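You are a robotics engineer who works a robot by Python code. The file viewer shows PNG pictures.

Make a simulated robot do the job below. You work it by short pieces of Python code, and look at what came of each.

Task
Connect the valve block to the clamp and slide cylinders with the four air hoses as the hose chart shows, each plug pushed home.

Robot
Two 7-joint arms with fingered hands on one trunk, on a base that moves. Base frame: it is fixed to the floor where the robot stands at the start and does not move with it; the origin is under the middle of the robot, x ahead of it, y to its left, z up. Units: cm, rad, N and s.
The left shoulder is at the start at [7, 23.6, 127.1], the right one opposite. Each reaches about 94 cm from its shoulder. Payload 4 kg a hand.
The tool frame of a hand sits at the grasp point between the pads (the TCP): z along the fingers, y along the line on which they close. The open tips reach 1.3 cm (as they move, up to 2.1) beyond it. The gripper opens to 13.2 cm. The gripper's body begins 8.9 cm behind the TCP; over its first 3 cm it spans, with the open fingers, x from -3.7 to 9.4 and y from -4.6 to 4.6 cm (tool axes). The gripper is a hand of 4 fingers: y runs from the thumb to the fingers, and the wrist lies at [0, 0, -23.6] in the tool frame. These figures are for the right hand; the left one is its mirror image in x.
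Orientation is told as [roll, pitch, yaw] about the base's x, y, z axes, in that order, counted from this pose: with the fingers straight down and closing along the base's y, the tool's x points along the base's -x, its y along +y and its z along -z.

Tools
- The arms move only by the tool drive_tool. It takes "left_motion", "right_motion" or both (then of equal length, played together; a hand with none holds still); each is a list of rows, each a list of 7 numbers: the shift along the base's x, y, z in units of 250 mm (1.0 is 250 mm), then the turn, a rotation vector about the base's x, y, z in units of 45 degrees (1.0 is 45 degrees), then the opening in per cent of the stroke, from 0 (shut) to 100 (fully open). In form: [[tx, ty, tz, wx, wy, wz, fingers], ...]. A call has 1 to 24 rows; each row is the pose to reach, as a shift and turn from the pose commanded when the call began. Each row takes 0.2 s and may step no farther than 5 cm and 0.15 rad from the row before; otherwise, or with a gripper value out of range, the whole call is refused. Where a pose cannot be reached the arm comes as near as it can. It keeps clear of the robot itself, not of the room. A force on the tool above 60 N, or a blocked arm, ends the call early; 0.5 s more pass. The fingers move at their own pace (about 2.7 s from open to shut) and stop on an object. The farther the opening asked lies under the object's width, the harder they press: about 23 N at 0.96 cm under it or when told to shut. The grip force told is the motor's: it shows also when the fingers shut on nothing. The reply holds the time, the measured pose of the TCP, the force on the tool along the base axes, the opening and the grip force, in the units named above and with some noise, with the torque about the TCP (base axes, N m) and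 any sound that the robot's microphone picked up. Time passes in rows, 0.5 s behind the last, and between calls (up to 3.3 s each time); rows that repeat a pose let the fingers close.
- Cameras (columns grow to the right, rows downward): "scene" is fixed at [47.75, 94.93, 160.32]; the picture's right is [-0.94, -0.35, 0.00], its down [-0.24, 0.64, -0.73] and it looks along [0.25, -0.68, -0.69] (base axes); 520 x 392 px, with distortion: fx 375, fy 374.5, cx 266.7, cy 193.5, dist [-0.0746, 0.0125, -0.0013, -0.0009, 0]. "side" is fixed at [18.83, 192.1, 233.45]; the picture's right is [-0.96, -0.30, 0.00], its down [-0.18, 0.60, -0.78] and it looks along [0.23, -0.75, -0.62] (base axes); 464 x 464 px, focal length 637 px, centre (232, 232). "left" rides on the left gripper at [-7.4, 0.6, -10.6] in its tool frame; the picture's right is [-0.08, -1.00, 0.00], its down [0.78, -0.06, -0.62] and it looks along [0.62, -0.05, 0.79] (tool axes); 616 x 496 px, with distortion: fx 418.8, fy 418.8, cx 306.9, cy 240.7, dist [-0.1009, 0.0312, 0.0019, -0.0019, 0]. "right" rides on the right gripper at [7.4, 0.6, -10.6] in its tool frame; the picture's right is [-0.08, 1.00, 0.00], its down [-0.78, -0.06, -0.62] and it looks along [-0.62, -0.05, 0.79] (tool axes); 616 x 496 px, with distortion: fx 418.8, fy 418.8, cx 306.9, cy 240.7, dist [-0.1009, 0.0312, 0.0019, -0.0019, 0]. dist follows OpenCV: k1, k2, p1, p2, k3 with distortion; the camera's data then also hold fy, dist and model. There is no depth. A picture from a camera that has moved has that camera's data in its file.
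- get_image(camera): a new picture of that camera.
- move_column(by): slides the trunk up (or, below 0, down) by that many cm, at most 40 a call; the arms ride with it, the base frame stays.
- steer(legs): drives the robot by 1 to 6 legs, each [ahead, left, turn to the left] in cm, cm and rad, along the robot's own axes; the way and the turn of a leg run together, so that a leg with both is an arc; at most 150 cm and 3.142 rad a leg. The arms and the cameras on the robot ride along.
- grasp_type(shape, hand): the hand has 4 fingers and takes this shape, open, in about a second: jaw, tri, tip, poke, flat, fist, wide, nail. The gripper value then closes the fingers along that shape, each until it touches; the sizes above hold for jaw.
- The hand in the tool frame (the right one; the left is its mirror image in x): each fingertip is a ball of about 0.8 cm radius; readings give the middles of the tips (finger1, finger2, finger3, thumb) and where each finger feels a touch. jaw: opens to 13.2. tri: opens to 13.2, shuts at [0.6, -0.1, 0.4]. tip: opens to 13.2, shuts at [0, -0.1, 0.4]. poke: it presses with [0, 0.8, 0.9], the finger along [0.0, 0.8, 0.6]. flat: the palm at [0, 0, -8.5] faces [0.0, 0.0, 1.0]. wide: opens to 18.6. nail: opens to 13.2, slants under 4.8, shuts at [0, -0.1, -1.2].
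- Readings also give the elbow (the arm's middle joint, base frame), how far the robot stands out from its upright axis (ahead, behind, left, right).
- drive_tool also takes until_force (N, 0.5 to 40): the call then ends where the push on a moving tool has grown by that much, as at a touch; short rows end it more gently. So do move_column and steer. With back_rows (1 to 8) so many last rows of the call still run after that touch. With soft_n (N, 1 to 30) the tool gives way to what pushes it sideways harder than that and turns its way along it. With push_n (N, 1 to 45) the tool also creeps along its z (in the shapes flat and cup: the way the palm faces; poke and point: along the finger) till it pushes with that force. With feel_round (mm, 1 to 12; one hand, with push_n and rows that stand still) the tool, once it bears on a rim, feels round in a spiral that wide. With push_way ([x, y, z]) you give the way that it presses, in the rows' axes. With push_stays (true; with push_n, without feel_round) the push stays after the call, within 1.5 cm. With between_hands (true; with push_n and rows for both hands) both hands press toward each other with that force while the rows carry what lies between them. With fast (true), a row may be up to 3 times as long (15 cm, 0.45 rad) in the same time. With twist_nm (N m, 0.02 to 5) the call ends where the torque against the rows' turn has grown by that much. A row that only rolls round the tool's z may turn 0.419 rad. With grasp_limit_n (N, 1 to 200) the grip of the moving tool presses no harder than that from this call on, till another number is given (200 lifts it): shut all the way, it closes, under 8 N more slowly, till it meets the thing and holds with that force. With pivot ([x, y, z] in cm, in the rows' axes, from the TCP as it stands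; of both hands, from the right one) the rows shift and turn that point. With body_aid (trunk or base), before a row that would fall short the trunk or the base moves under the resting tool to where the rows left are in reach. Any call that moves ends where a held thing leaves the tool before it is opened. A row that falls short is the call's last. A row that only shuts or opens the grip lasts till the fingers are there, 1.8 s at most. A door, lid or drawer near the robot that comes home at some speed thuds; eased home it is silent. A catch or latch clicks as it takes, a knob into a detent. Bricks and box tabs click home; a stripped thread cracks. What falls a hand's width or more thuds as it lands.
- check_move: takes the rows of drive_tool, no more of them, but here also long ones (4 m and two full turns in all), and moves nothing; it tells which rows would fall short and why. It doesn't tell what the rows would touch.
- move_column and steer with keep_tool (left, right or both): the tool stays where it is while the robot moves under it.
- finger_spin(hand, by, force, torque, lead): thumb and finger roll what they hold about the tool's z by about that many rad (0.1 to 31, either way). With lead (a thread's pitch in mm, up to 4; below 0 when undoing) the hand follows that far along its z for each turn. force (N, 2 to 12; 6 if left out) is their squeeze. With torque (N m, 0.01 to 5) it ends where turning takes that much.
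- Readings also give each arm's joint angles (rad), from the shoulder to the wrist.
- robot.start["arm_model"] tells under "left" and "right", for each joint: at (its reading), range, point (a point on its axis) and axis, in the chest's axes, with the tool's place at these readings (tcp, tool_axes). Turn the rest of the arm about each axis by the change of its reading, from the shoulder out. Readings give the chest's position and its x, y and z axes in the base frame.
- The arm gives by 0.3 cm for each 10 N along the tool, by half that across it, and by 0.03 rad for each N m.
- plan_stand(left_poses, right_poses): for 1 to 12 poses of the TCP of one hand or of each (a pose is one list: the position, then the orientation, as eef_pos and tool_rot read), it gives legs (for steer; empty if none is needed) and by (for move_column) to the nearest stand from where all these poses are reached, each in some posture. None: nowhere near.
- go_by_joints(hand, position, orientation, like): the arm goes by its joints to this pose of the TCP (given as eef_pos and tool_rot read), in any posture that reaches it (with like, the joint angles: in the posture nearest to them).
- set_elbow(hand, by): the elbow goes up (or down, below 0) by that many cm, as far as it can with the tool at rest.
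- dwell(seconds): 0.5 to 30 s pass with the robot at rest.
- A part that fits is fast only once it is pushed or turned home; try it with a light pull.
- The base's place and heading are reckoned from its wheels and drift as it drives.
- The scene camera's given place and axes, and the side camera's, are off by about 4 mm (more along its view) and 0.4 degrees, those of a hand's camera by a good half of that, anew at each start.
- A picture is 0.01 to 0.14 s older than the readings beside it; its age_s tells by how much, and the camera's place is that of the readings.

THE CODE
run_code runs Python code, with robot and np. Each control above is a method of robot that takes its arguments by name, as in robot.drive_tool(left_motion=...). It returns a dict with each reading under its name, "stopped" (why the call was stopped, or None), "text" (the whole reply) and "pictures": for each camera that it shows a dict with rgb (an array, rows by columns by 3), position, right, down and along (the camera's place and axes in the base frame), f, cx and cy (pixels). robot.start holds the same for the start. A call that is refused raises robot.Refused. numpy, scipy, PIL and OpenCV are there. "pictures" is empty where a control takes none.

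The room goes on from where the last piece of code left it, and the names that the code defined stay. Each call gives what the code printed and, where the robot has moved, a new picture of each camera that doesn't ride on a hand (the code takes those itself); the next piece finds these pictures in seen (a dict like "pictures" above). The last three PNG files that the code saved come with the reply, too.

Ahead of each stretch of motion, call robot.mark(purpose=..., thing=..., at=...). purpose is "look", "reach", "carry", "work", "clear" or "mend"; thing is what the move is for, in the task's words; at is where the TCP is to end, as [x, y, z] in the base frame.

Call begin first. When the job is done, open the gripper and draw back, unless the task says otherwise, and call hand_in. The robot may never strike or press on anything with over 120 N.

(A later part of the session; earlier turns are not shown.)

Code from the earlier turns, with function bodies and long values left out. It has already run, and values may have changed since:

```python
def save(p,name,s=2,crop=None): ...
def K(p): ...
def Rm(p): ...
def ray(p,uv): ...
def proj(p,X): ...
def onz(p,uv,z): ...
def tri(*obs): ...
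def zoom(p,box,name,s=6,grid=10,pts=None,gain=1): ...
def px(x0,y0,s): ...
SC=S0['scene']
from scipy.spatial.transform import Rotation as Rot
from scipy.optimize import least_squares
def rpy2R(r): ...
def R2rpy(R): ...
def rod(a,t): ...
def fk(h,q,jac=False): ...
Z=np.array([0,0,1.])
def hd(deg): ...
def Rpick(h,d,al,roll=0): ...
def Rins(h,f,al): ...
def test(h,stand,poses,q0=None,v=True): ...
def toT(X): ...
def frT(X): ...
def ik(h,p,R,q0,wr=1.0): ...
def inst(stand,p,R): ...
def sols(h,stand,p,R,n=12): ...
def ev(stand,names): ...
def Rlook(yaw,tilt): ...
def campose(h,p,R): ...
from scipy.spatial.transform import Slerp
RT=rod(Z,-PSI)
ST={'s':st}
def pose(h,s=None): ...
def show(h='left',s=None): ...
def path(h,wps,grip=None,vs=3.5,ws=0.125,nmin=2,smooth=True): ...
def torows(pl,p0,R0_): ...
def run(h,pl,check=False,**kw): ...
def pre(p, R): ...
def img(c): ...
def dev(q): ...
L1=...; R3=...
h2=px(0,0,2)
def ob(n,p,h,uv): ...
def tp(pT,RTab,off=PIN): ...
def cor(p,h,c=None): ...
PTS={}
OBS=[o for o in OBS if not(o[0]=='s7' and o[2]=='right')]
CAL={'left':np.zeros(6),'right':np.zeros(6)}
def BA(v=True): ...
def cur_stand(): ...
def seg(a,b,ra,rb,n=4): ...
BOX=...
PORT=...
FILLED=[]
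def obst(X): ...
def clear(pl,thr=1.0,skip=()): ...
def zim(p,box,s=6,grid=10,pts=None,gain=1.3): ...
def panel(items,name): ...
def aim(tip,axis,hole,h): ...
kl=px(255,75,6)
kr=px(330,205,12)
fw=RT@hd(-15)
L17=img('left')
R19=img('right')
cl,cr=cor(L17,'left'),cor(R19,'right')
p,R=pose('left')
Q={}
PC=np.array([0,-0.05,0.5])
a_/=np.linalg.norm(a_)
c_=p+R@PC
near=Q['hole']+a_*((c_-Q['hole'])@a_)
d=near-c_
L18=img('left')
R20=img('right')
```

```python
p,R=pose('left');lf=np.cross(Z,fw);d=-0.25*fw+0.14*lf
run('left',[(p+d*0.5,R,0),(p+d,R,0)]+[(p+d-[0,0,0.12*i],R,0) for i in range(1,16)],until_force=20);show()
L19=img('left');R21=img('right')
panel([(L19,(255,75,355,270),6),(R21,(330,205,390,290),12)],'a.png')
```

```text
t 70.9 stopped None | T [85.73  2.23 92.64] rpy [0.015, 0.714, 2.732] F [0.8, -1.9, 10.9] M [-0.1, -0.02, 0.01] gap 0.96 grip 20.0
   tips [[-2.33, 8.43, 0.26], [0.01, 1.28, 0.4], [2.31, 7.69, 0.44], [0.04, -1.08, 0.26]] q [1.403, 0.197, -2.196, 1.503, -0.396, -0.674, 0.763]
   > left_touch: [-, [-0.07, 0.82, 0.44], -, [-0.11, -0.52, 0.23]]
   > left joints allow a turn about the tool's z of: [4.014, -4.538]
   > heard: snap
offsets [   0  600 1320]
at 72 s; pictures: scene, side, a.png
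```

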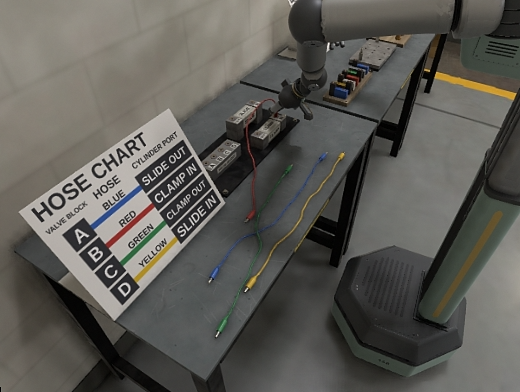

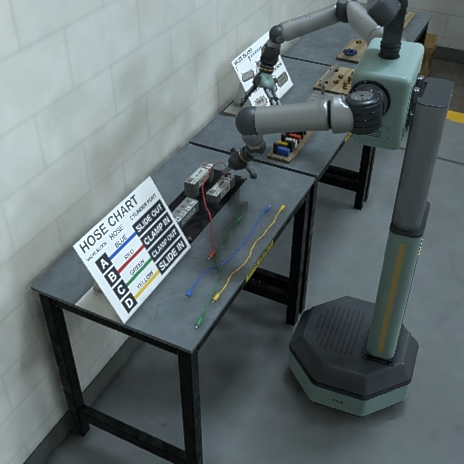

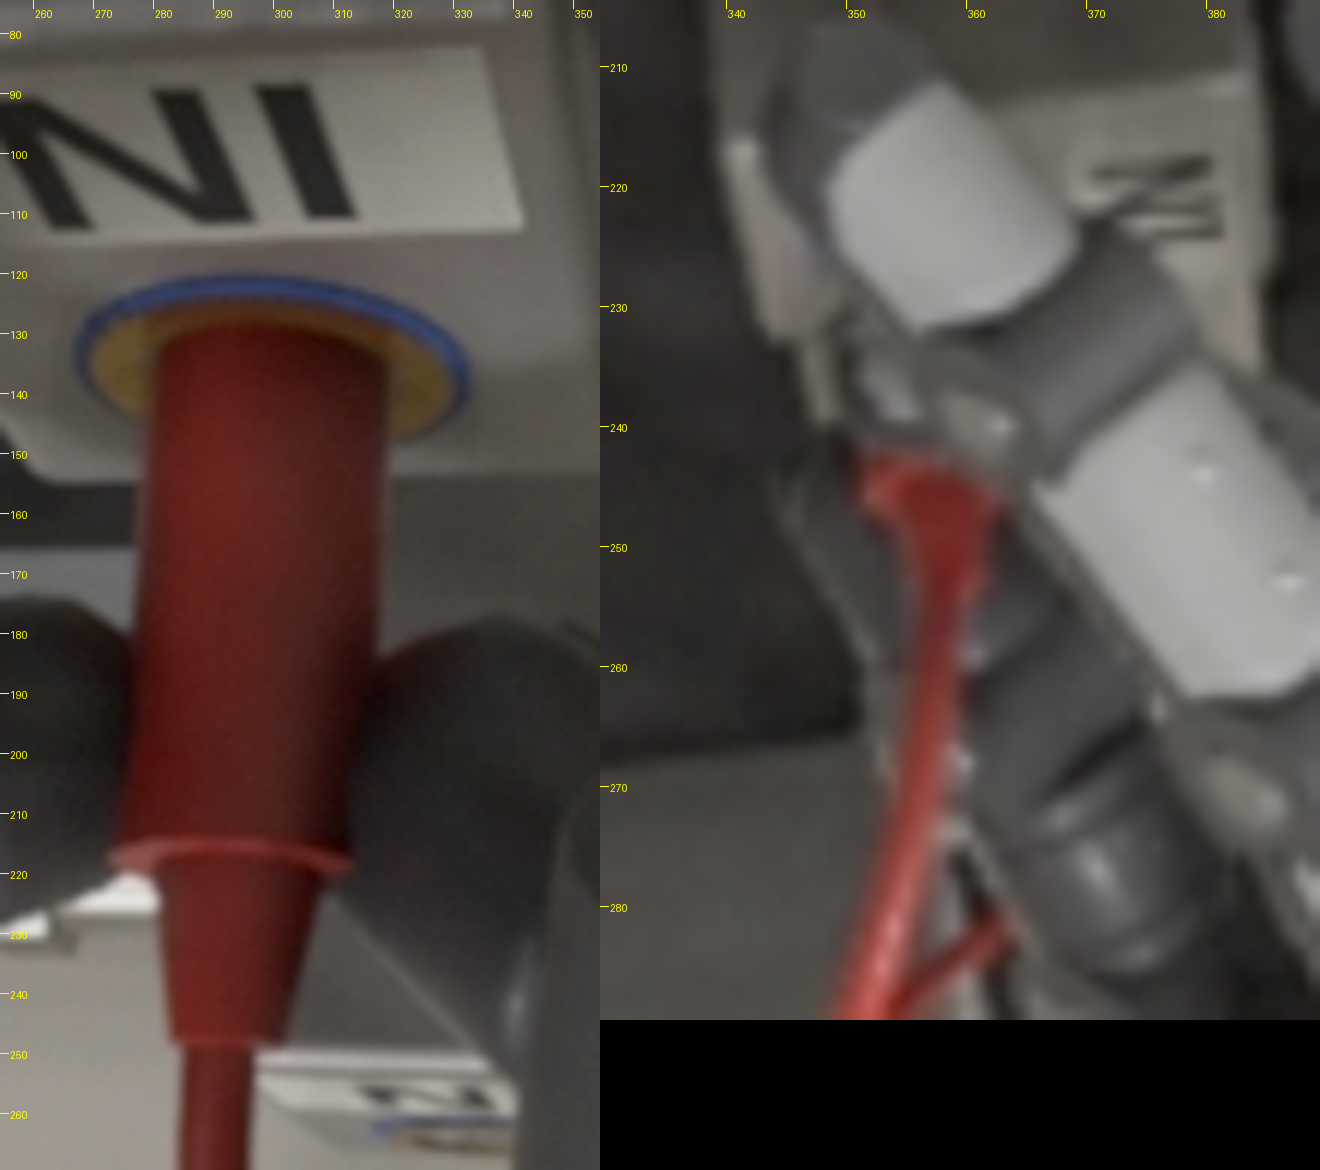

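```python
FILLED.append('CI')
a=px(190,85,8)
c3=cor(R3,'right');c1=cor(L1,'left')
for n in ['SI','SO','D','C','B','A']:
    uv=[o[3] for o in OBS if o[0]==n and o[1] is R3][0];print(n,toT(onz(c3,uv,92.9 if n[0]=='S' else 90.3)))
ref=[(PTS['CI'],a(685,249)),(PTS['CO'],a(541,386)),(PTS['SO'],a(339,268)),(frT([95.4,2.0,92.9]),a(496,138)),
 (onz(c1,h2(947,600),85.45),a(1213,567)),(onz(c1,h2(831,653),85.45),a(1065,567)),(onz(c1,h2(659,862),85.45),a(791,673)),(frT([76.85,-11.85,85.45]),a(1002,245))]
def f(c): return np.r_[np.ravel([(proj(cor(SC,None,c),X)-uv)/0.5 for X,uv in ref]),c[:3]/0.6,c[3:]/0.008]
s_=least_squares(f,np.zeros(6));CAL['scene']=s_.x;print(s_.x[:3],np.degrees(s_.x[3:]),s_.fun.round(1))
cs=cor(SC,'scene')
for n,uv in [('D',a(303,467)),('C',a(247,518)),('B',a(189,570)),('A',a(128,625))]: print(n,toT(onz(cs,uv,90.3)))
for n,q in [('Y',(947,600)),('B',(831,653)),('G',(659,862))]: print(n,toT(onz(c1,h2(*q),85.45)))
SCn=img('scene');zim(SCn,(190,80,350,250),7).save('a.png')
```

```text
SI [95.34  1.78 92.9 ]
SO [95.29 14.04 92.9 ]
D [90.61 24.   90.3 ]
C [90.62 27.89 90.3 ]
B [90.59 31.59 90.3 ]
A [90.56 35.43 90.3 ]
[0.1  0.3  0.28] [ 0.07 -0.24  0.49] [ 0.6 -1.1 -0.1  0.5  0.9 -0.2 -0.1 -0.6 -0.6 -0.1 -0.2  1.   0.3  0.4 -1.1 -0.   0.2  0.5  0.5  0.2 -0.5  1.1]
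D [90.97 23.92 90.3 ]
C [90.97 27.76 90.3 ]
B [91.01 31.53 90.3 ]
A [91.03 35.36 90.3 ]
Y [59.14  6.23 85.45]
B [64.2   9.43 85.45]
G [70.76 20.62 85.45]
at 75 s; pictures: a.png
```

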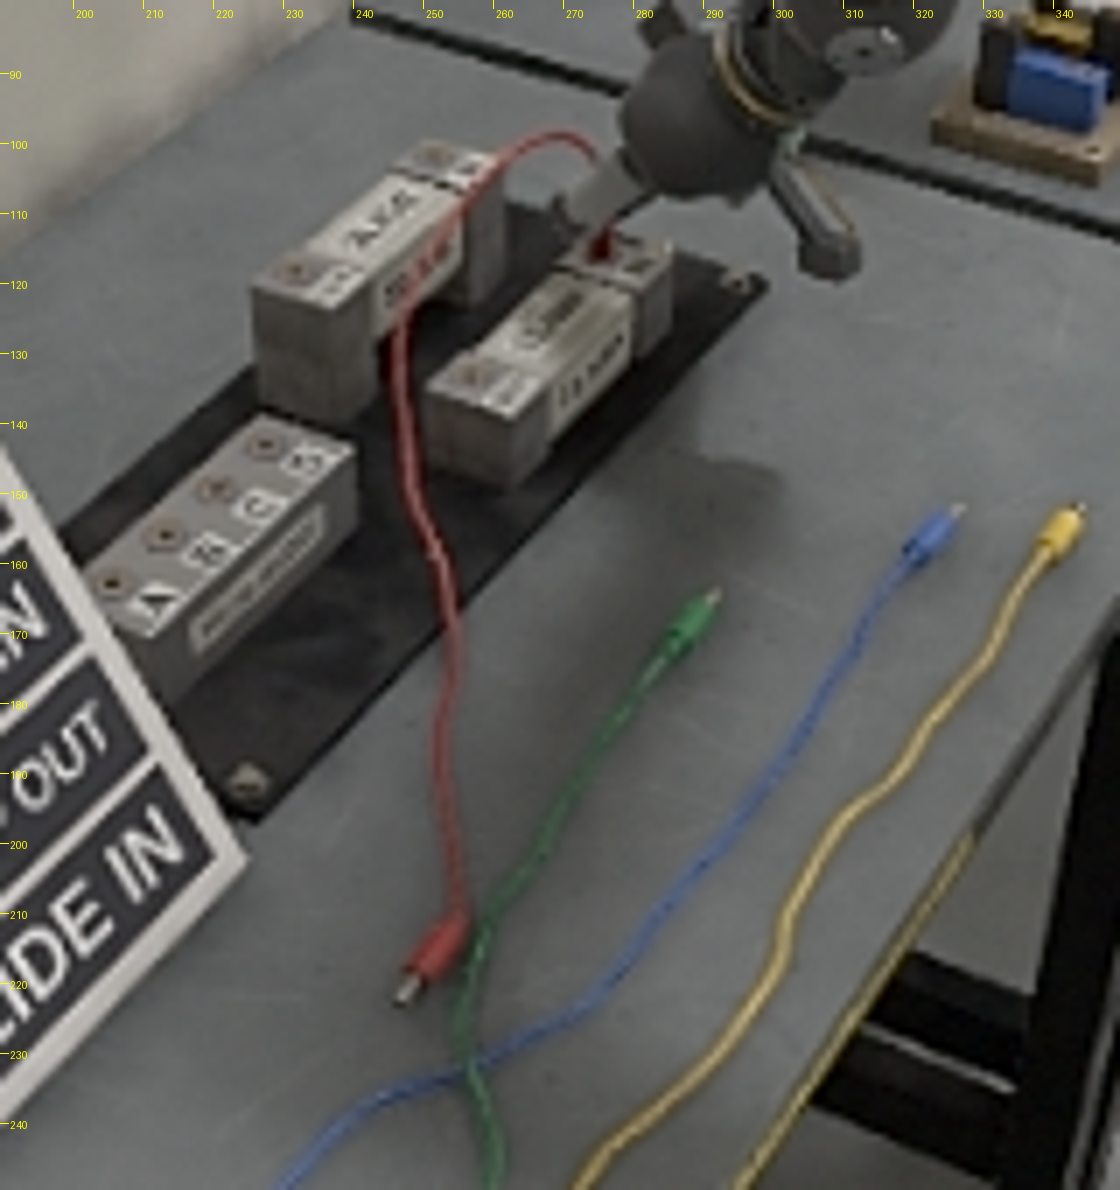

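```python
k7=px(190,80,7);cs=cor(SCn,'scene');PZ=85.45
tipq,fq,rq=[toT(onz(cs,k7(*q),PZ)) for q in [(400,1002),(414,977),(455,926)]];print(tipq,fq,rq)
d=(tipq-rq)/np.linalg.norm(tipq-rq);ang=np.degrees(np.arctan2(d[1],d[0]));print(ang)
PC=np.array([0,-0.1,0.42])
g=fq-2.0*d;g[2]=86.1;Rg=Rpick('left',d,52,3)
robot.mark(purpose='clear',thing='red plug in CLAMP IN',at=(pose('left')[0]-4*pose('left')[1][:,2]).tolist())
p,R=pose('left')
run('left',[(p+[0,0,0.6],R,0),(p+[0,0,0.7],R,16)]);show()
p,R=pose('left')
ph,Rh=tp(g+[0,0,4.5],Rg,PC)
sl=Slerp([0,1],Rot.from_matrix([R,Rh]));print(np.degrees(np.linalg.norm(Rot.from_matrix(Rh@R.T).as_rotvec())))
p1=p-2.5*fw+[0,0,1.5];p2=frT([75,8,99]);p3=frT([71,34,97])
pl=path('left',[(p1,R),(p2,sl(0.15).as_matrix()),(p3,sl(0.85).as_matrix()),(ph,Rh)],grip=16,vs=2.8,ws=0.125);print(len(pl));clear(pl,2.0)
run('left',pl,check=True)
```

```text
[70.14 46.07 85.45] [70.36 44.7  85.45] [70.4  41.6  85.45]
93.2735022982825
t 76.5 stopped None | T [85.71  2.41 92.83] rpy [0.009, 0.707, 2.726] F [0.1, -0.6, 0.8] M [0.01, -0.03, 0.0] gap 1.24 grip 0.1
   tips [[-2.29, 8.32, 0.23], [-0.06, 1.63, 0.44], [2.31, 7.69, 0.44], [0.01, -1.39, 0.4]] q [1.408, 0.202, -2.19, 1.515, -0.412, -0.674, 0.764]
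   > left_touch: [-, [0.0, 0.94, 0.42], -, -]
   > left joints allow a turn about the tool's z of: [4.014, -4.538]
113.76049465322744
21
clearance< 2.0 {('finger', 'plugCI'): (-0.11, 0), ('thumb', 'plugCI'): (0.19, 0)}
every row is in reach
left fingertips at the last pose, as now bent (base frame): [[68.1, 32.5, 93.0], [74.7, 30.7, 90.5], [68.1, 29.8, 89.3], [78.0, 30.2, 90.5]]
at 77 s; pictures: scene, side
```

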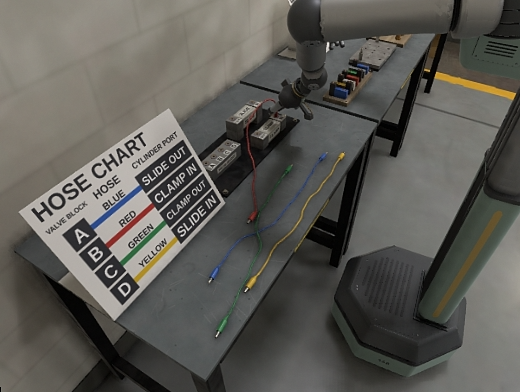

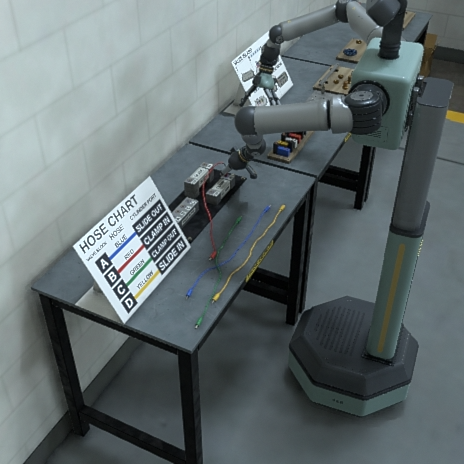

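```python
run('left',[(p,R,16),(p-0.6*fw+[0,0,0.2],R,16),(p-1.8*fw+[0,0,0.9],R,16)]);show()
if ST['s']['left_finger_gap']>1.8 and not ST['s']['stopped']:
    robot.mark(purpose='reach',thing='red hose, left plug',at=tp(g,Rg,PC)[0].tolist())
    pl=path('left',[(p2,sl(0.12).as_matrix()),(p3,sl(0.85).as_matrix()),(ph,Rh)],grip=16,vs=2.8,ws=0.125)
    run('left',pl);show()
L20=img('left');R22=img('right')
zim(L20,(0,0,616,496),2,50).save('a.png');zim(R22,(240,180,540,380),4,20).save('b.png')
```

```text
t 80.0 stopped None | T [83.83  2.72 93.66] rpy [0.007, 0.707, 2.725] F [-0.5, 0.4, 0.6] M [0.03, -0.03, 0.01] gap 2.09 grip 0.0
   tips [[-2.31, 10.03, -0.98], [-0.05, 1.88, 0.54], [2.28, 10.31, -1.2], [0.08, -1.97, 0.29]] q [1.435, 0.223, -2.197, 1.599, -0.436, -0.717, 0.803]
   > left joints allow a turn about the tool's z of: [4.189, -4.712]
t 84.7 stopped None | T [70.5  42.41 90.97] rpy [0.095, -0.906, 1.388] F [-0.7, -0.1, 0.7] M [0.01, -0.01, 0.0] gap 2.09 grip 0.1
   tips [[-2.31, 10.03, -0.98], [-0.05, 1.88, 0.54], [2.28, 10.31, -1.2], [0.08, -1.97, 0.29]] q [1.396, 0.115, -2.578, 1.185, -1.403, -0.143, -0.387]
   > left joints allow a turn about the tool's z of: [2.443, -3.316]
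at 85 s; pictures: scene, side, a.png, b.png
```

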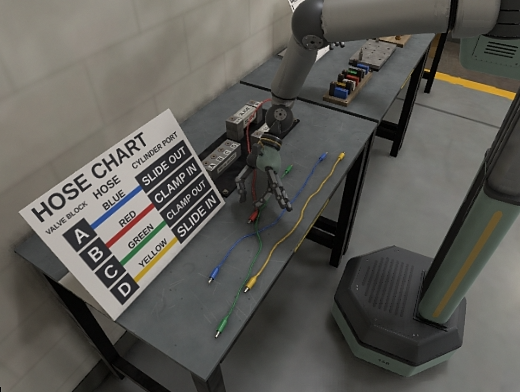

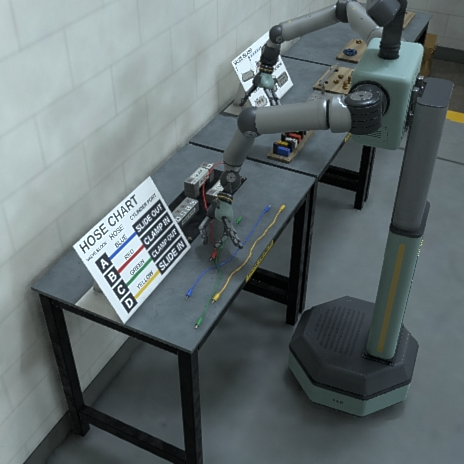

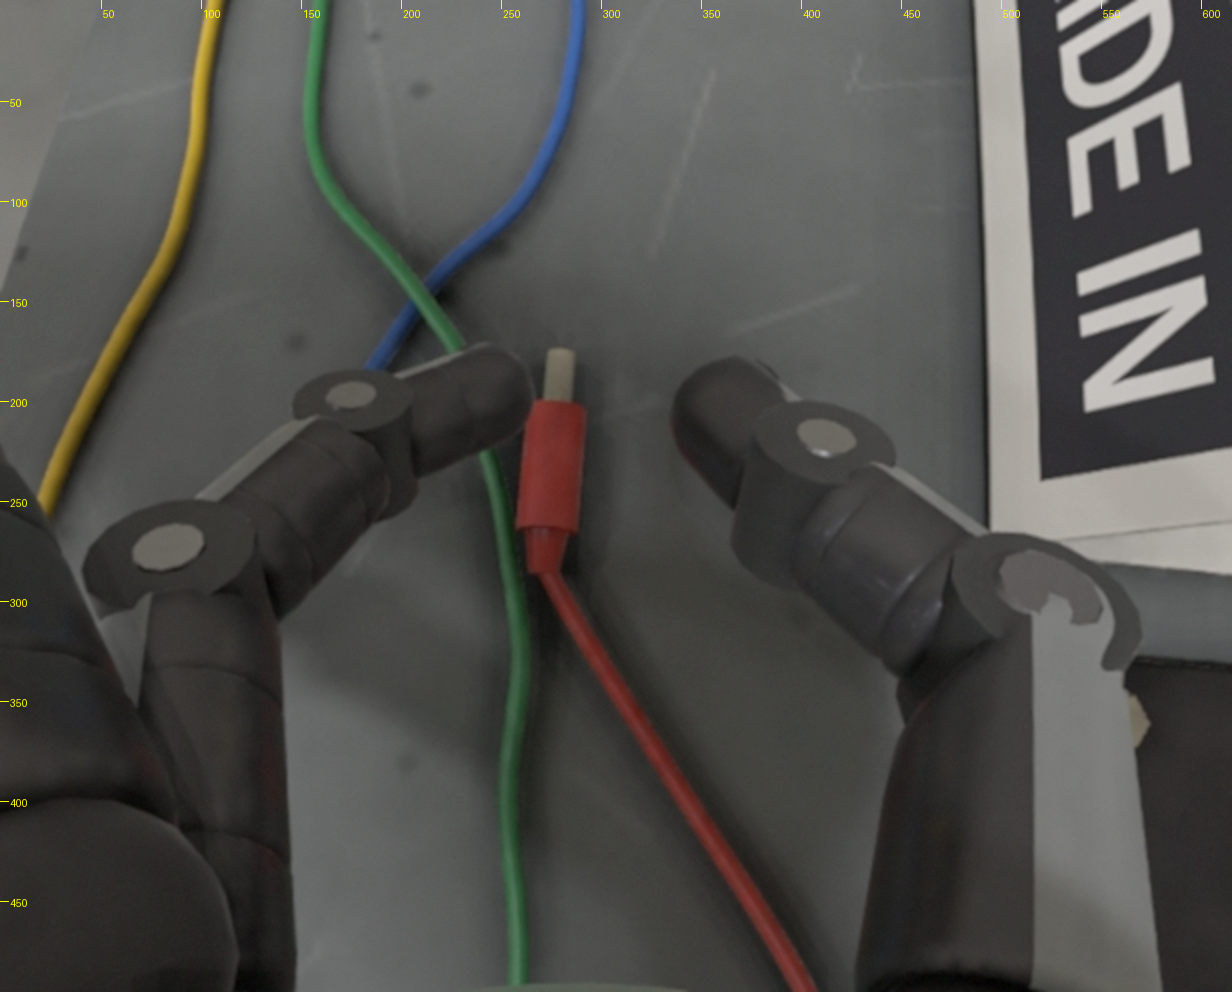

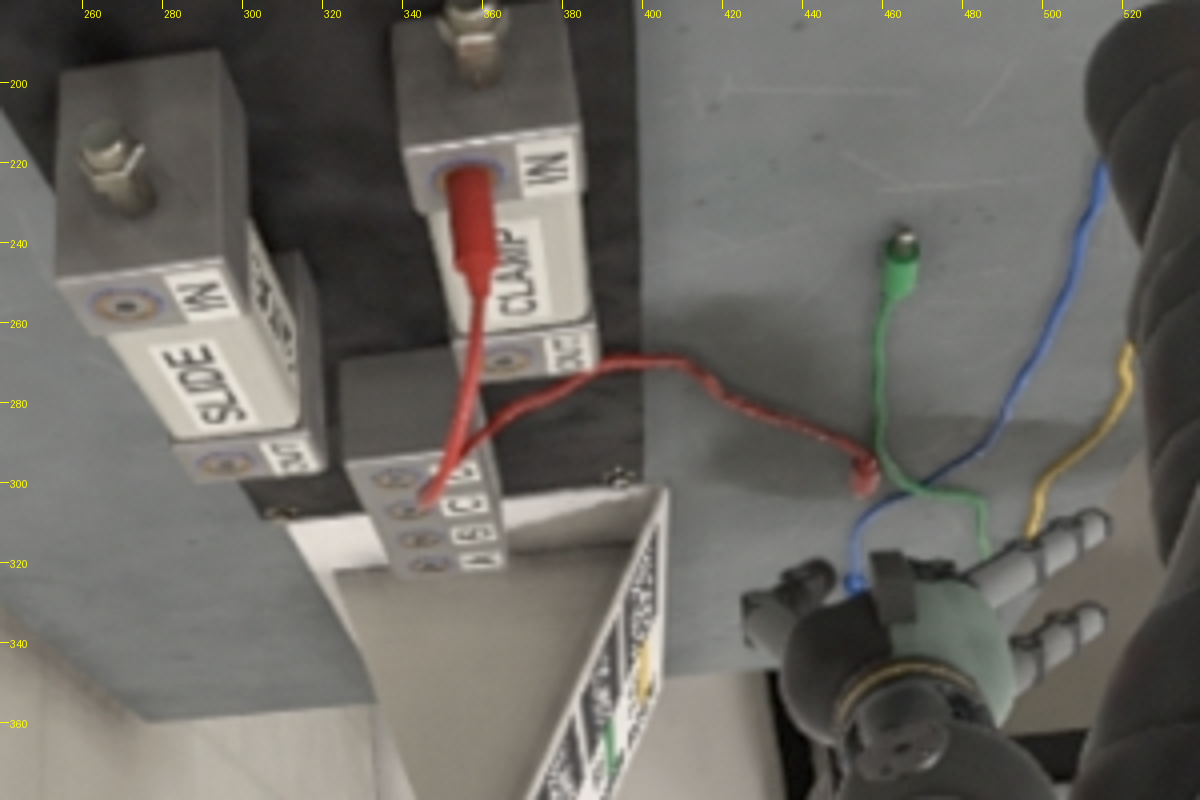

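```python
cl=cor(L20,'left')
for n,qs in [('yellow',[(45,510),(110,370),(170,260)]),('blue',[(370,370),(430,285)]),('green',[(460,345),(490,460),(508,530),(520,650)])]:
    print(n,[toT(onz(cl,h2(*q),85.05))[:2].round(2).tolist() for q in qs])
zim(L20,(225,160,325,310),8).save('a.png')
def descend_plan(g,Rg,gp=13):
    pg,Rgb=tp(g,Rg,PC);p0,R0_=pose('left')
    return [(p0+(pg+[0,0,0.35]-p0)*t+np.r_[(pg-p0)[:2]*(min(1,2*t)-t),0],Rgb,gp) for t in (0.2,0.5,0.75,0.92,1)]+[(pg+[0,0,0.35-0.08*i],Rgb,gp) for i in range(1,12)]
_=run('left',descend_plan(np.array([69.3,42.0,86.1]),Rg),check=True)
```

```text
yellow [[57.9, 41.3], [58.57, 44.74], [59.32, 47.67]]
blue [[64.77, 45.3], [65.79, 47.55]]
green [[66.73, 46.1], [67.81, 43.46], [68.41, 41.95], [69.0, 39.45]]
every row is in reach
left fingertips at the last pose, as now bent (base frame): [[65.4, 31.4, 88.6], [73.3, 30.3, 85.5], [64.6, 28.5, 85.1], [77.2, 29.8, 85.4]]
at 85 s; pictures: scene, side, a.png
```

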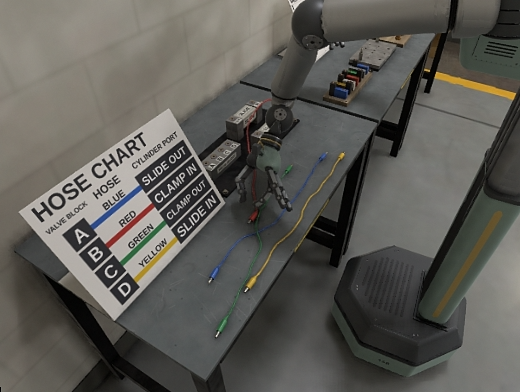

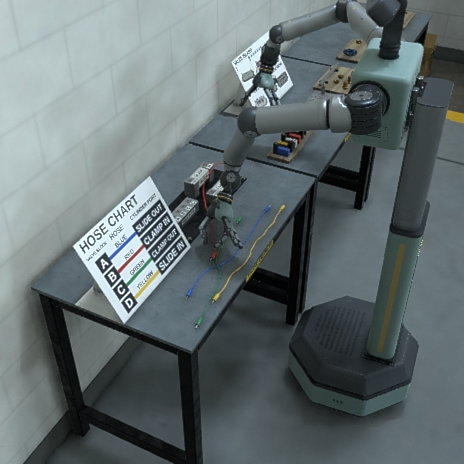

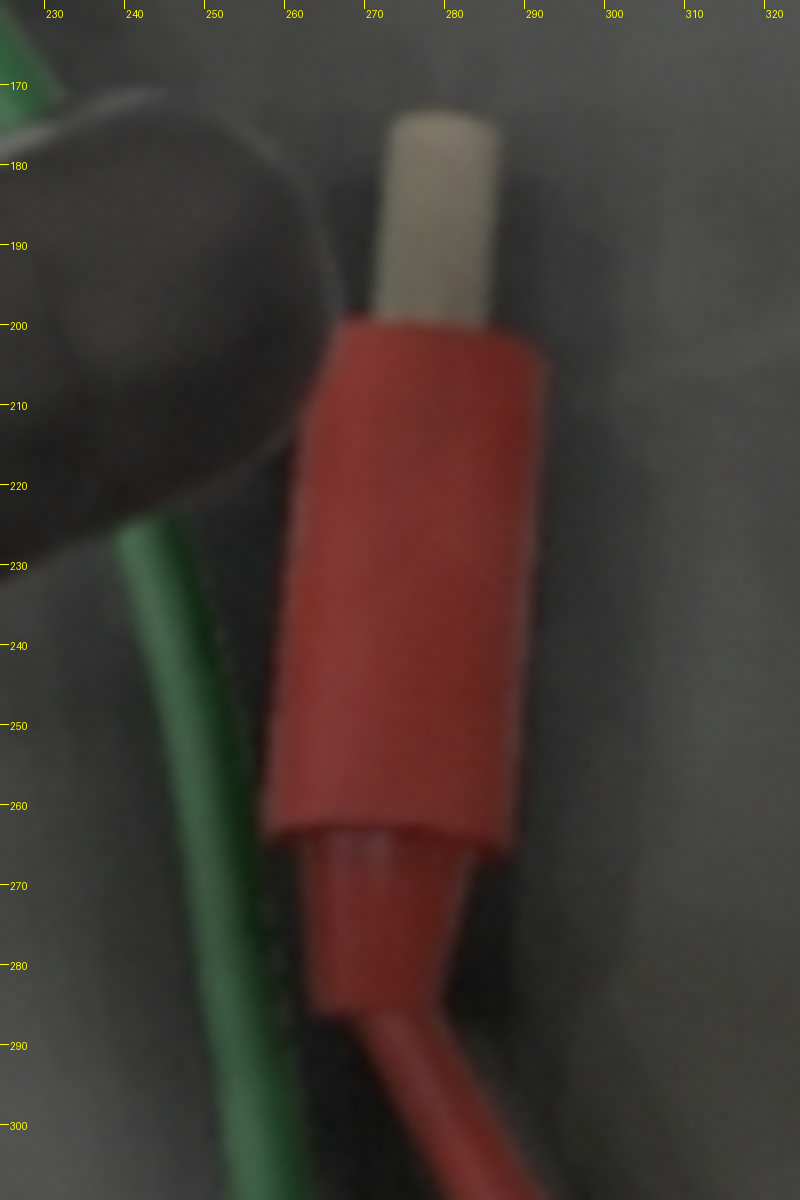

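```python
def plug_on_table(pic,k,tip,front,rear,back=1.9):
    c=cor(pic,'left');t,f_,r_=[toT(onz(c,k(*q),PZ)) for q in (tip,front,rear)]
    d=(t-r_)/np.linalg.norm(t-r_);g=r_+(2.78-back)*d;g[2]=86.1
    print('tip',t,'front',f_,'rear',r_,'len',np.linalg.norm(t-r_).round(2),'ang',np.degrees(np.arctan2(d[1],d[0])).round(1),'g',g);return g,d
g,d=plug_on_table(L20,px(225,160,8),(445,128),(425,345),(386,850))
Rg=Rpick('left',d,52,3.2)
def tipsT():
    p,R=pose('left');print(toT(p+np.array(ST['s']['left_fingertips'])@R.T).round(2).tolist())
run('left',descend_plan(g,Rg),until_force=4);show();tipsT()
L21=img('left');zim(L21,(160,80,460,300),4,20).save('a.png')
```

```text
tip [69.11 46.   85.45] front [69.15 44.72 85.45] rear [69.29 41.91 85.45] len 4.09 ang 92.5 g [69.25 42.79 86.1 ]
t 88.3 stopped stopped in row 11 (left hand): the force on the tool changed by as much as was asked; the commanded pose now lies on the row's line, as far along as the tool got | T [69.08 42.49 86.43] rpy [0.094, -0.905, 1.379] F [-0.1, 1.2, 0.6] M [0.01, -0.01, -0.04] gap 1.68 grip 0.1
   tips [[-2.29, 10.36, -1.15], [0.07, 1.57, 0.49], [2.32, 10.1, -1.1], [-0.04, -1.78, 0.3]] q [1.278, 0.096, -2.576, 1.07, -1.368, -0.187, -0.407]
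   > left joints allow a turn about the tool's z of: [2.443, -3.491]
   > stopped in row 11 (left hand): the force on the tool changed by as much as was asked; the commanded pose now lies on the row's line, as far along as the tool got
[[58.87, 42.51, 89.54], [67.48, 42.76, 86.16], [59.06, 39.71, 85.87], [70.84, 42.84, 86.17]]
at 88 s; pictures: scene, side, a.png
```

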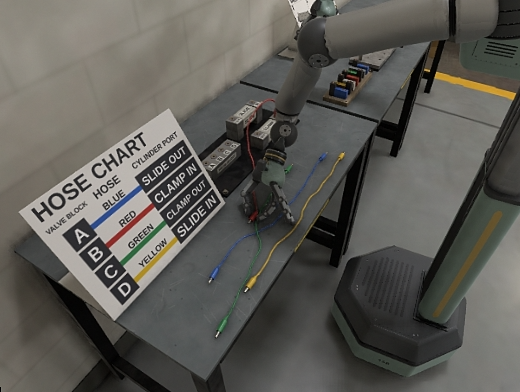

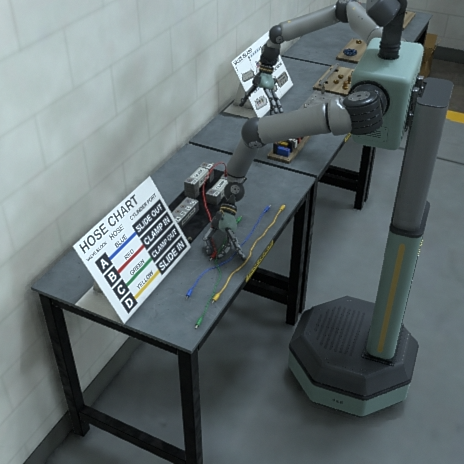

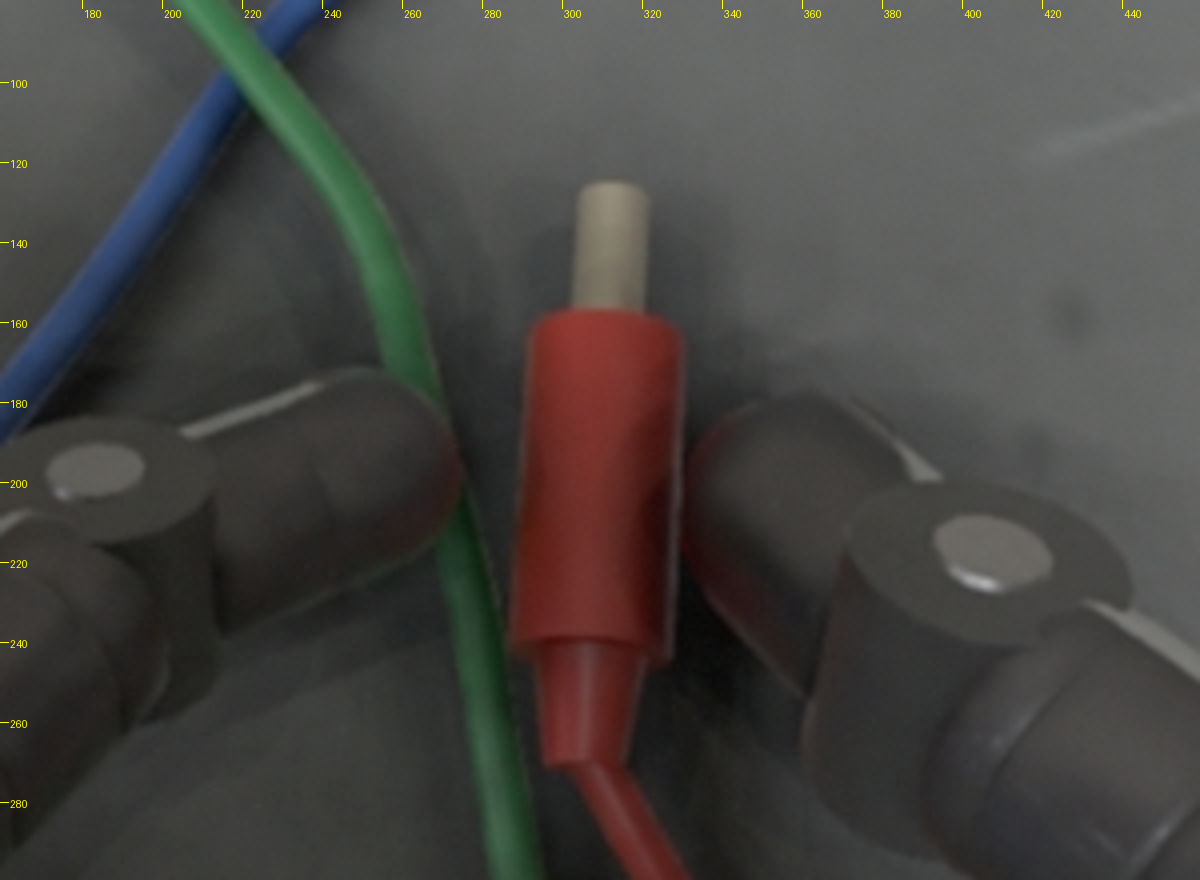

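```python
p0,R0_=pose('left')
sh=frT(-0.3*d+[0.1,0,0]);pd=p0+sh+[0,0,-0.2]
run('left',[(p0+sh,R0_,13),(pd,R0_,13)]+[(pd,R0_,0)]*3,grasp_limit_n=5);show();tipsT()
p0,R0_=pose('left')
robot.mark(purpose='carry',thing='red hose plug to valve port B',at=frT([90.8,31.6,93.5]).tolist())
run('left',[(p0+[0,0,z],R0_,0) for z in (0.2,0.6,1.1,1.8,2.5)]);show()
L22=img('left');R23=img('right');zim(L22,(160,80,460,300),4,20).save('a.png')
```

```text
t 90.6 stopped None | T [69.14 42.11 86.35] rpy [0.112, -0.904, 1.366] F [-1.8, -0.8, 4.2] M [-0.03, 0.38, 0.04] gap 0.45 grip 5.7
   tips [[-2.29, 8.71, -0.19], [0.03, 0.98, 0.62], [2.22, 9.35, -0.48], [-0.04, -1.47, 0.34]] q [1.271, 0.086, -2.574, 1.049, -1.374, -0.173, -0.424]
   > left_mean force: [-0.35, -0.57, 4.71]
   > left_touch: [-, [0.29, 0.59, 0.72], [2.79, 9.36, -0.03], [0.32, -0.69, 0.7]]
   > right_mean force: [0.26, -0.15, 0.0]
   > left joints allow a turn about the tool's z of: [2.443, -3.491]
[[60.53, 42.95, 88.87], [68.11, 42.53, 86.01], [59.81, 39.9, 85.55], [70.58, 42.47, 86.07]]
t 92.2 stopped None | T [69.36 42.31 88.79] rpy [0.081, -0.908, 1.381] F [0.1, 0.9, 0.2] M [-0.02, 0.01, 0.0] gap 0.4 grip 3.0
   tips [[-2.28, 8.91, -0.17], [0.03, 0.98, 0.62], [2.28, 9.25, -0.34], [-0.04, -1.47, 0.34]] q [1.339, 0.124, -2.553, 1.171, -1.401, -0.206, -0.37]
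   > left_touch: [-, [0.27, 0.54, 0.7], -, [0.27, -0.76, 0.59]]
   > left joints allow a turn about the tool's z of: [2.618, -3.316]
at 93 s; pictures: scene, side, a.png
```

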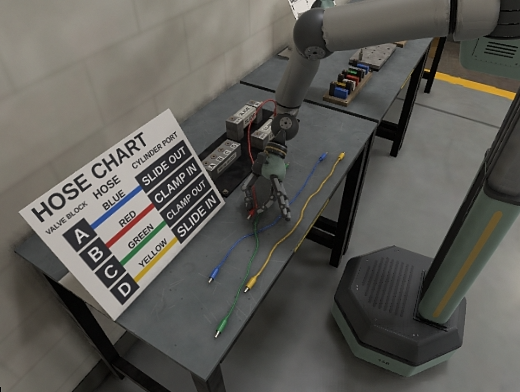

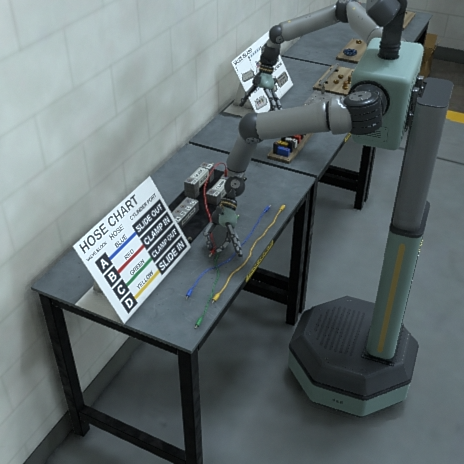

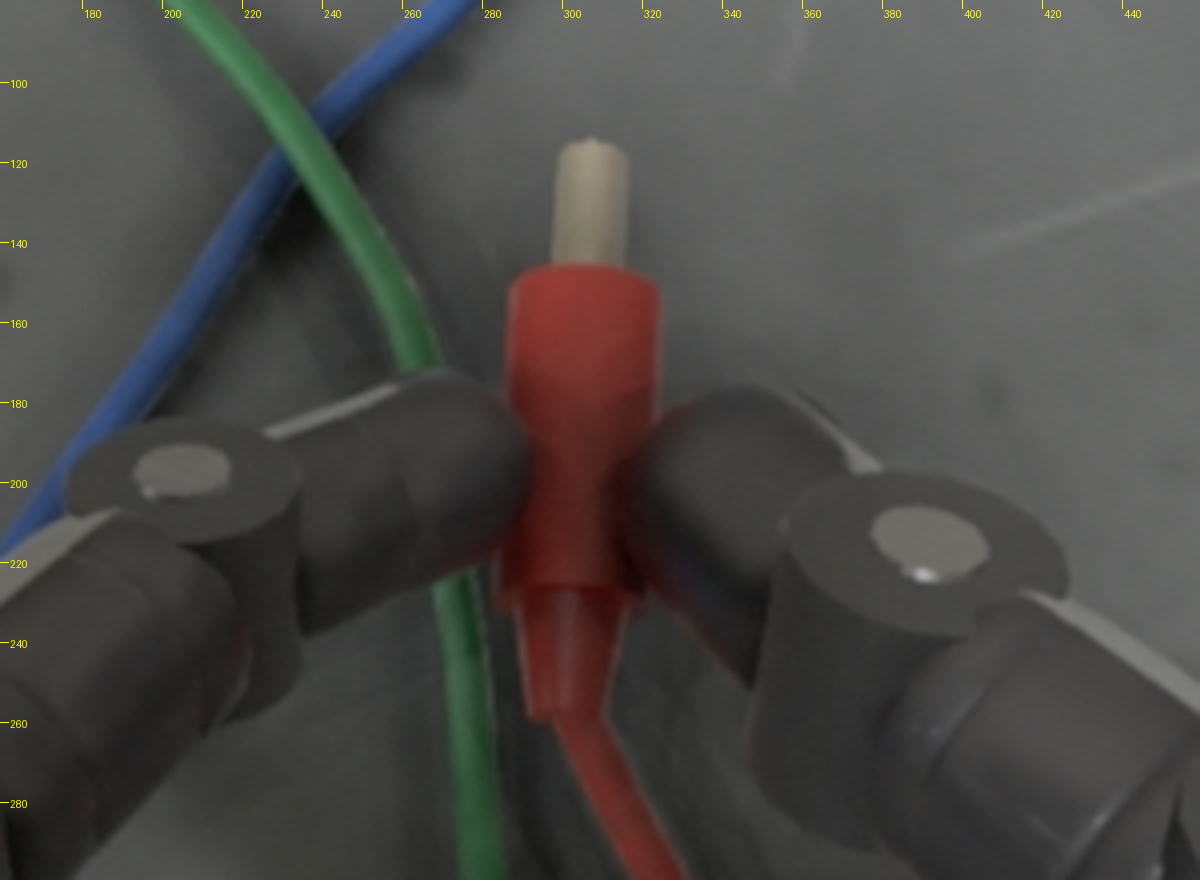

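```python
PORT.update({'A':np.array([90.75,35.4,90.3]),'B':np.array([90.75,31.6,90.3]),'C':np.array([90.75,27.8,90.3]),'D':np.array([90.75,24.0,90.3]),'SO':np.array([95.33,14.25,92.9]),'SI':np.array([95.35,1.9,92.9]),'CO':np.array([85.67,14.4,90.3]),'CI':np.array([85.73,2.04,90.3])})
print('chart corner',toT(onz(cor(L20,'left'),h2(992,548),85)),toT(onz(cor(L20,'left'),h2(975,0),85)),toT(onz(cor(L20,'left'),h2(1232,572),85)))
TIP=np.array([-1.57,0,3.3]);ALI=50
def inspose(n,f,depth):
    Ri=Rins('left',hd(f),ALI)
    if depth>1: return tp(PORT[n]+[0,0,2.2],Ri,np.array([0,0,0.45]))
    return tp(PORT[n]-[0,0,depth],Ri,TIP)
for f_ in (-35,-25,-15,0):
    print(f_,end=' ');clear([inspose('B',f_,-2),inspose('B',f_,0.4),inspose('B',f_,1.4)],2.5)
```

```text
chart corner [78.98 42.64 85.  ] [78.97 57.76 85.  ] [84.62 42.64 85.  ]
-35 clearance< 2.5 {('thumb', 'chart'): (1.42, 1), ('finger', 'valve'): (1.46, 2), ('thumb', 'valve'): (1.44, 2), ('palm', 'chart'): (2.08, 2)}
-25 clearance< 2.5 {('thumb', 'chart'): (1.97, 0), ('finger', 'valve'): (1.46, 2), ('thumb', 'valve'): (1.44, 2), ('idleC', 'valve'): (1.94, 2)}
-15 clearance< 2.5 {('thumb', 'chart'): (2.31, 0), ('finger', 'valve'): (1.46, 2), ('thumb', 'valve'): (1.44, 2), ('idleC', 'valve'): (0.94, 2)}
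0 clearance< 2.5 {('finger', 'valve'): (1.46, 2), ('thumb', 'valve'): (1.44, 2), ('idleC', 'valve'): (0.6, 2)}
at 93 s; pictures: none, as the robot has not moved
```

```python
def obst(X):
    d={n:np.linalg.norm(np.maximum(0,np.maximum(np.array(lo)-X,X-np.array(hi))),axis=1) for n,(lo,hi) in BOX.items()}
    e=np.array([0.5,0,0.866]);s=np.clip((X-[79,0,85])@e,0,30);Q=np.array([79,0,85])+s[:,None]*e;Q[:,1]=np.clip(X[:,1],42.0,85)
    d['chart']=np.linalg.norm(X-Q,axis=1)-0.2
    for n in FILLED:
        Q=np.tile(PORT[n],(len(X),1));Q[:,2]=np.clip(X[:,2],PORT[n][2],PORT[n][2]+3.2);d['plug'+n]=np.linalg.norm(X-Q,axis=1)-0.62
    return d
p,R=pose('left');ph,Rh=inspose('B',-25,-1.5);fw=RT@hd(-25)
sl=Slerp([0,1],Rot.from_matrix([R,Rh]));sR=lambda t:sl(t).as_matrix()
pl=path('left',[(frT([71,40.5,92]),sR(0.2)),(frT([79,35,95]),sR(0.8)),(frT([85,33,95.6]),Rh),(ph,Rh)],vs=2.0,ws=0.12);print(len(pl));clear(pl,2.5)
r=run('left',pl,check=True)
if 'every row' in r['text']:
    run('left',pl);show()
    L23=img('left');R24=img('right')
    zim(L23,(0,0,616,496),2,50).save('a.png');zim(R24,(280,220,480,400),6,10).save('b.png')
```

```text
20
clearance< 2.5 {('idleN', 'table'): (2.23, 0), ('thumb', 'chart'): (2.12, 17)}
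every row is in reach
left fingertips at the last pose, as now bent (base frame): [[87.0, 10.3, 94.1], [93.6, 15.6, 94.8], [90.0, 8.3, 97.0], [94.9, 17.7, 94.9]]
t 100.1 stopped None | T [89.7  31.95 95.09] rpy [0.006, 0.704, 2.541] F [-0.9, -0.2, -0.3] M [0.03, 0.01, 0.0] gap 0.44 grip 2.9
   tips [[-2.35, 9.07, -0.36], [0.03, 0.98, 0.62], [2.22, 9.07, -0.34], [-0.04, -1.47, 0.34]] q [1.271, 0.876, -1.868, 1.417, -0.311, -0.087, -0.068]
   > left_touch: [-, [0.21, 0.5, 0.65], -, [0.31, -0.73, 0.67]]
   > left joints allow a turn about the tool's z of: [3.316, -5.061]
at 100 s; pictures: scene, side, a.png, b.png
```

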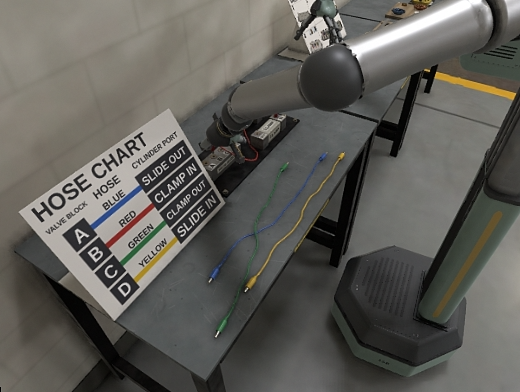

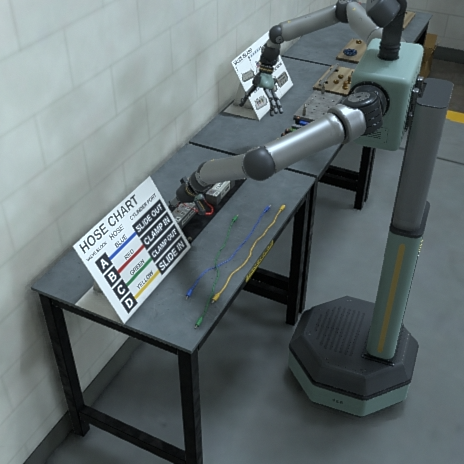

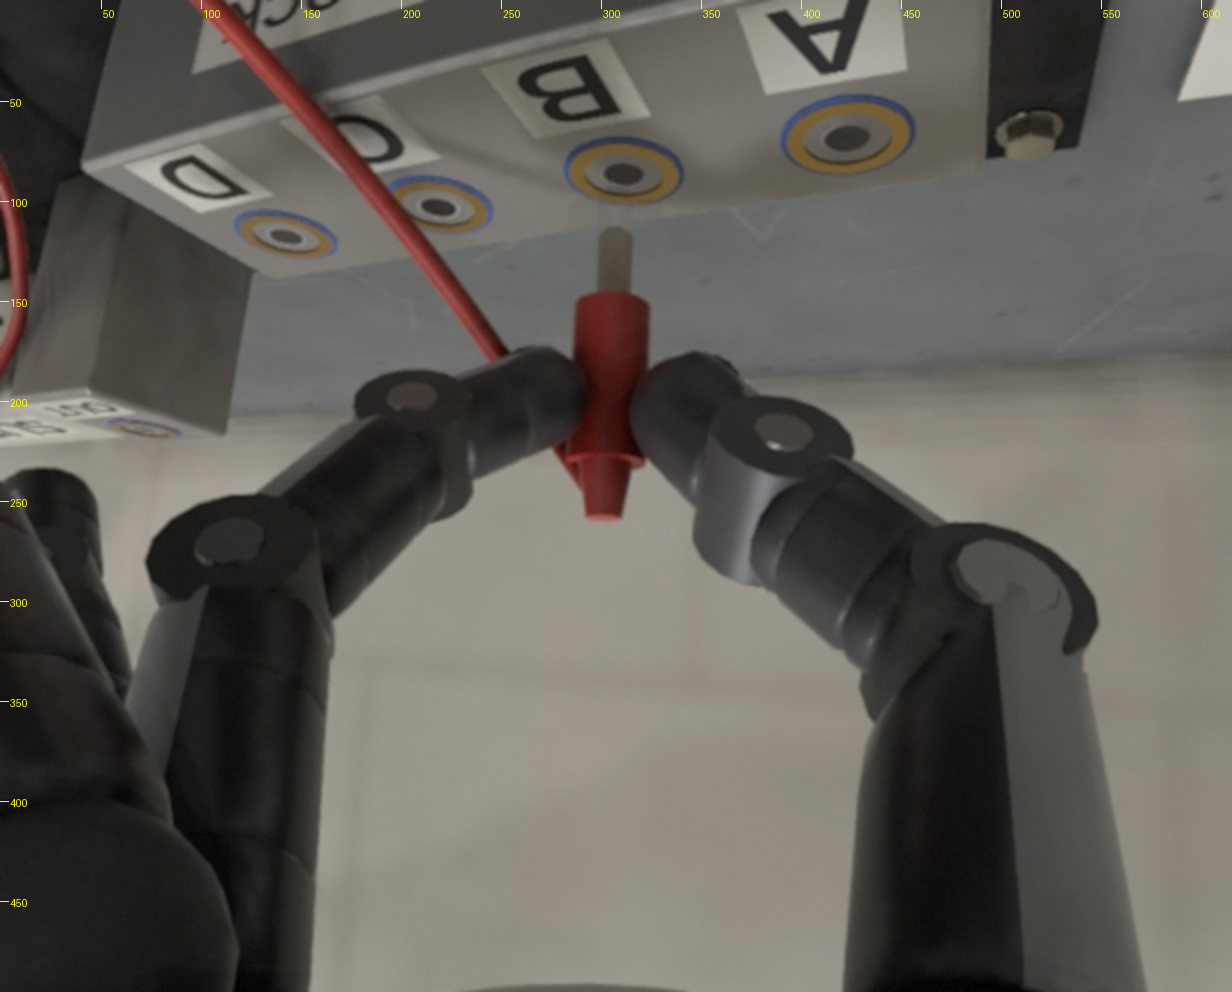

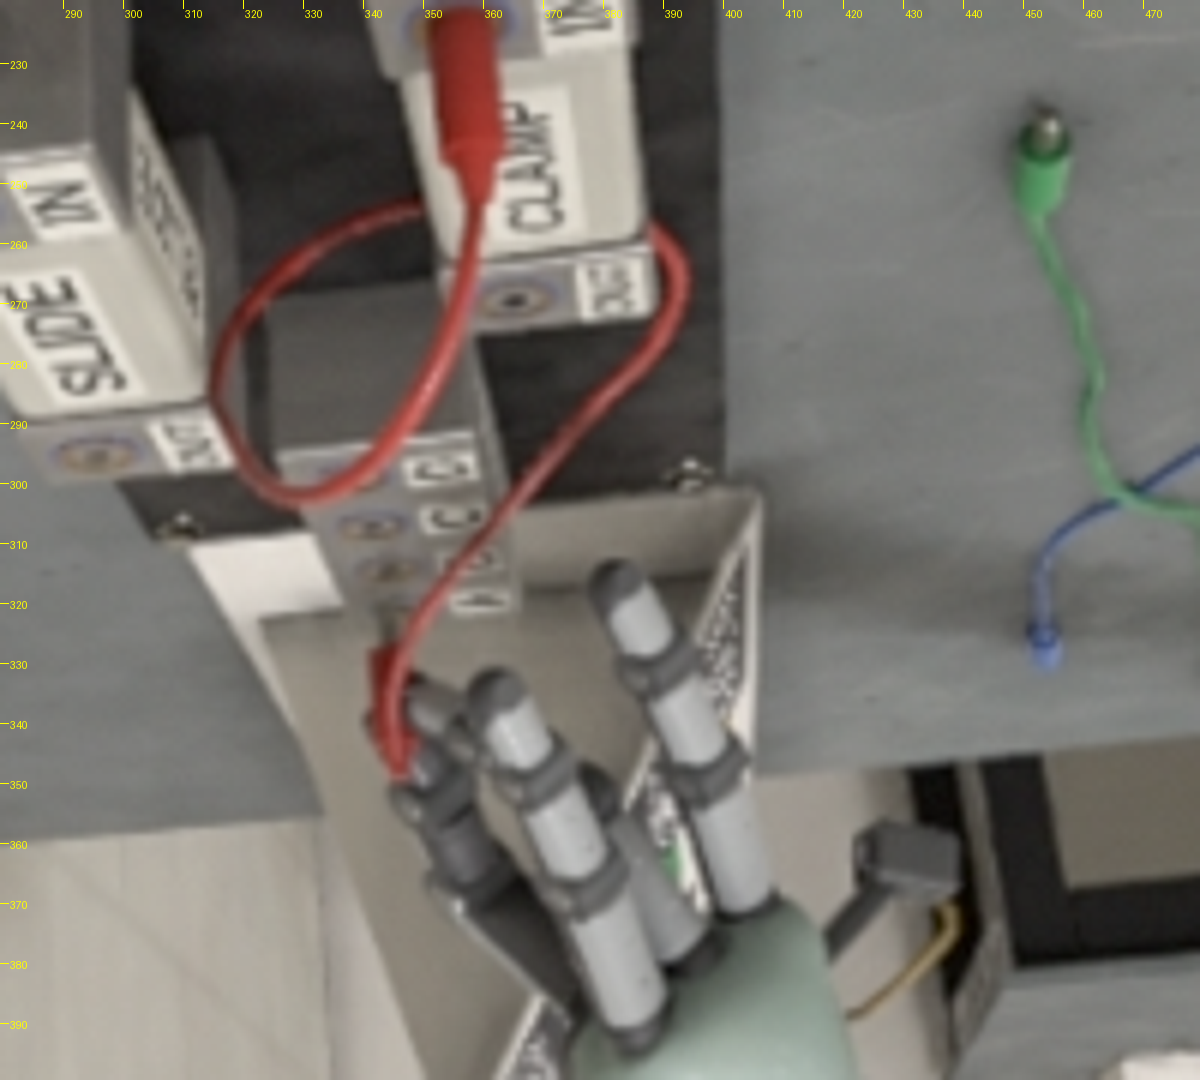

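```python
panel([(L23,(260,60,360,270),5),(R24,(325,295,365,360),16)],'a.png')
zim(L23,(100,40,470,140),4,0).save('b.png')
```

```text
offsets [   0  500 1140]
at 100 s; pictures: a.png, b.png
```

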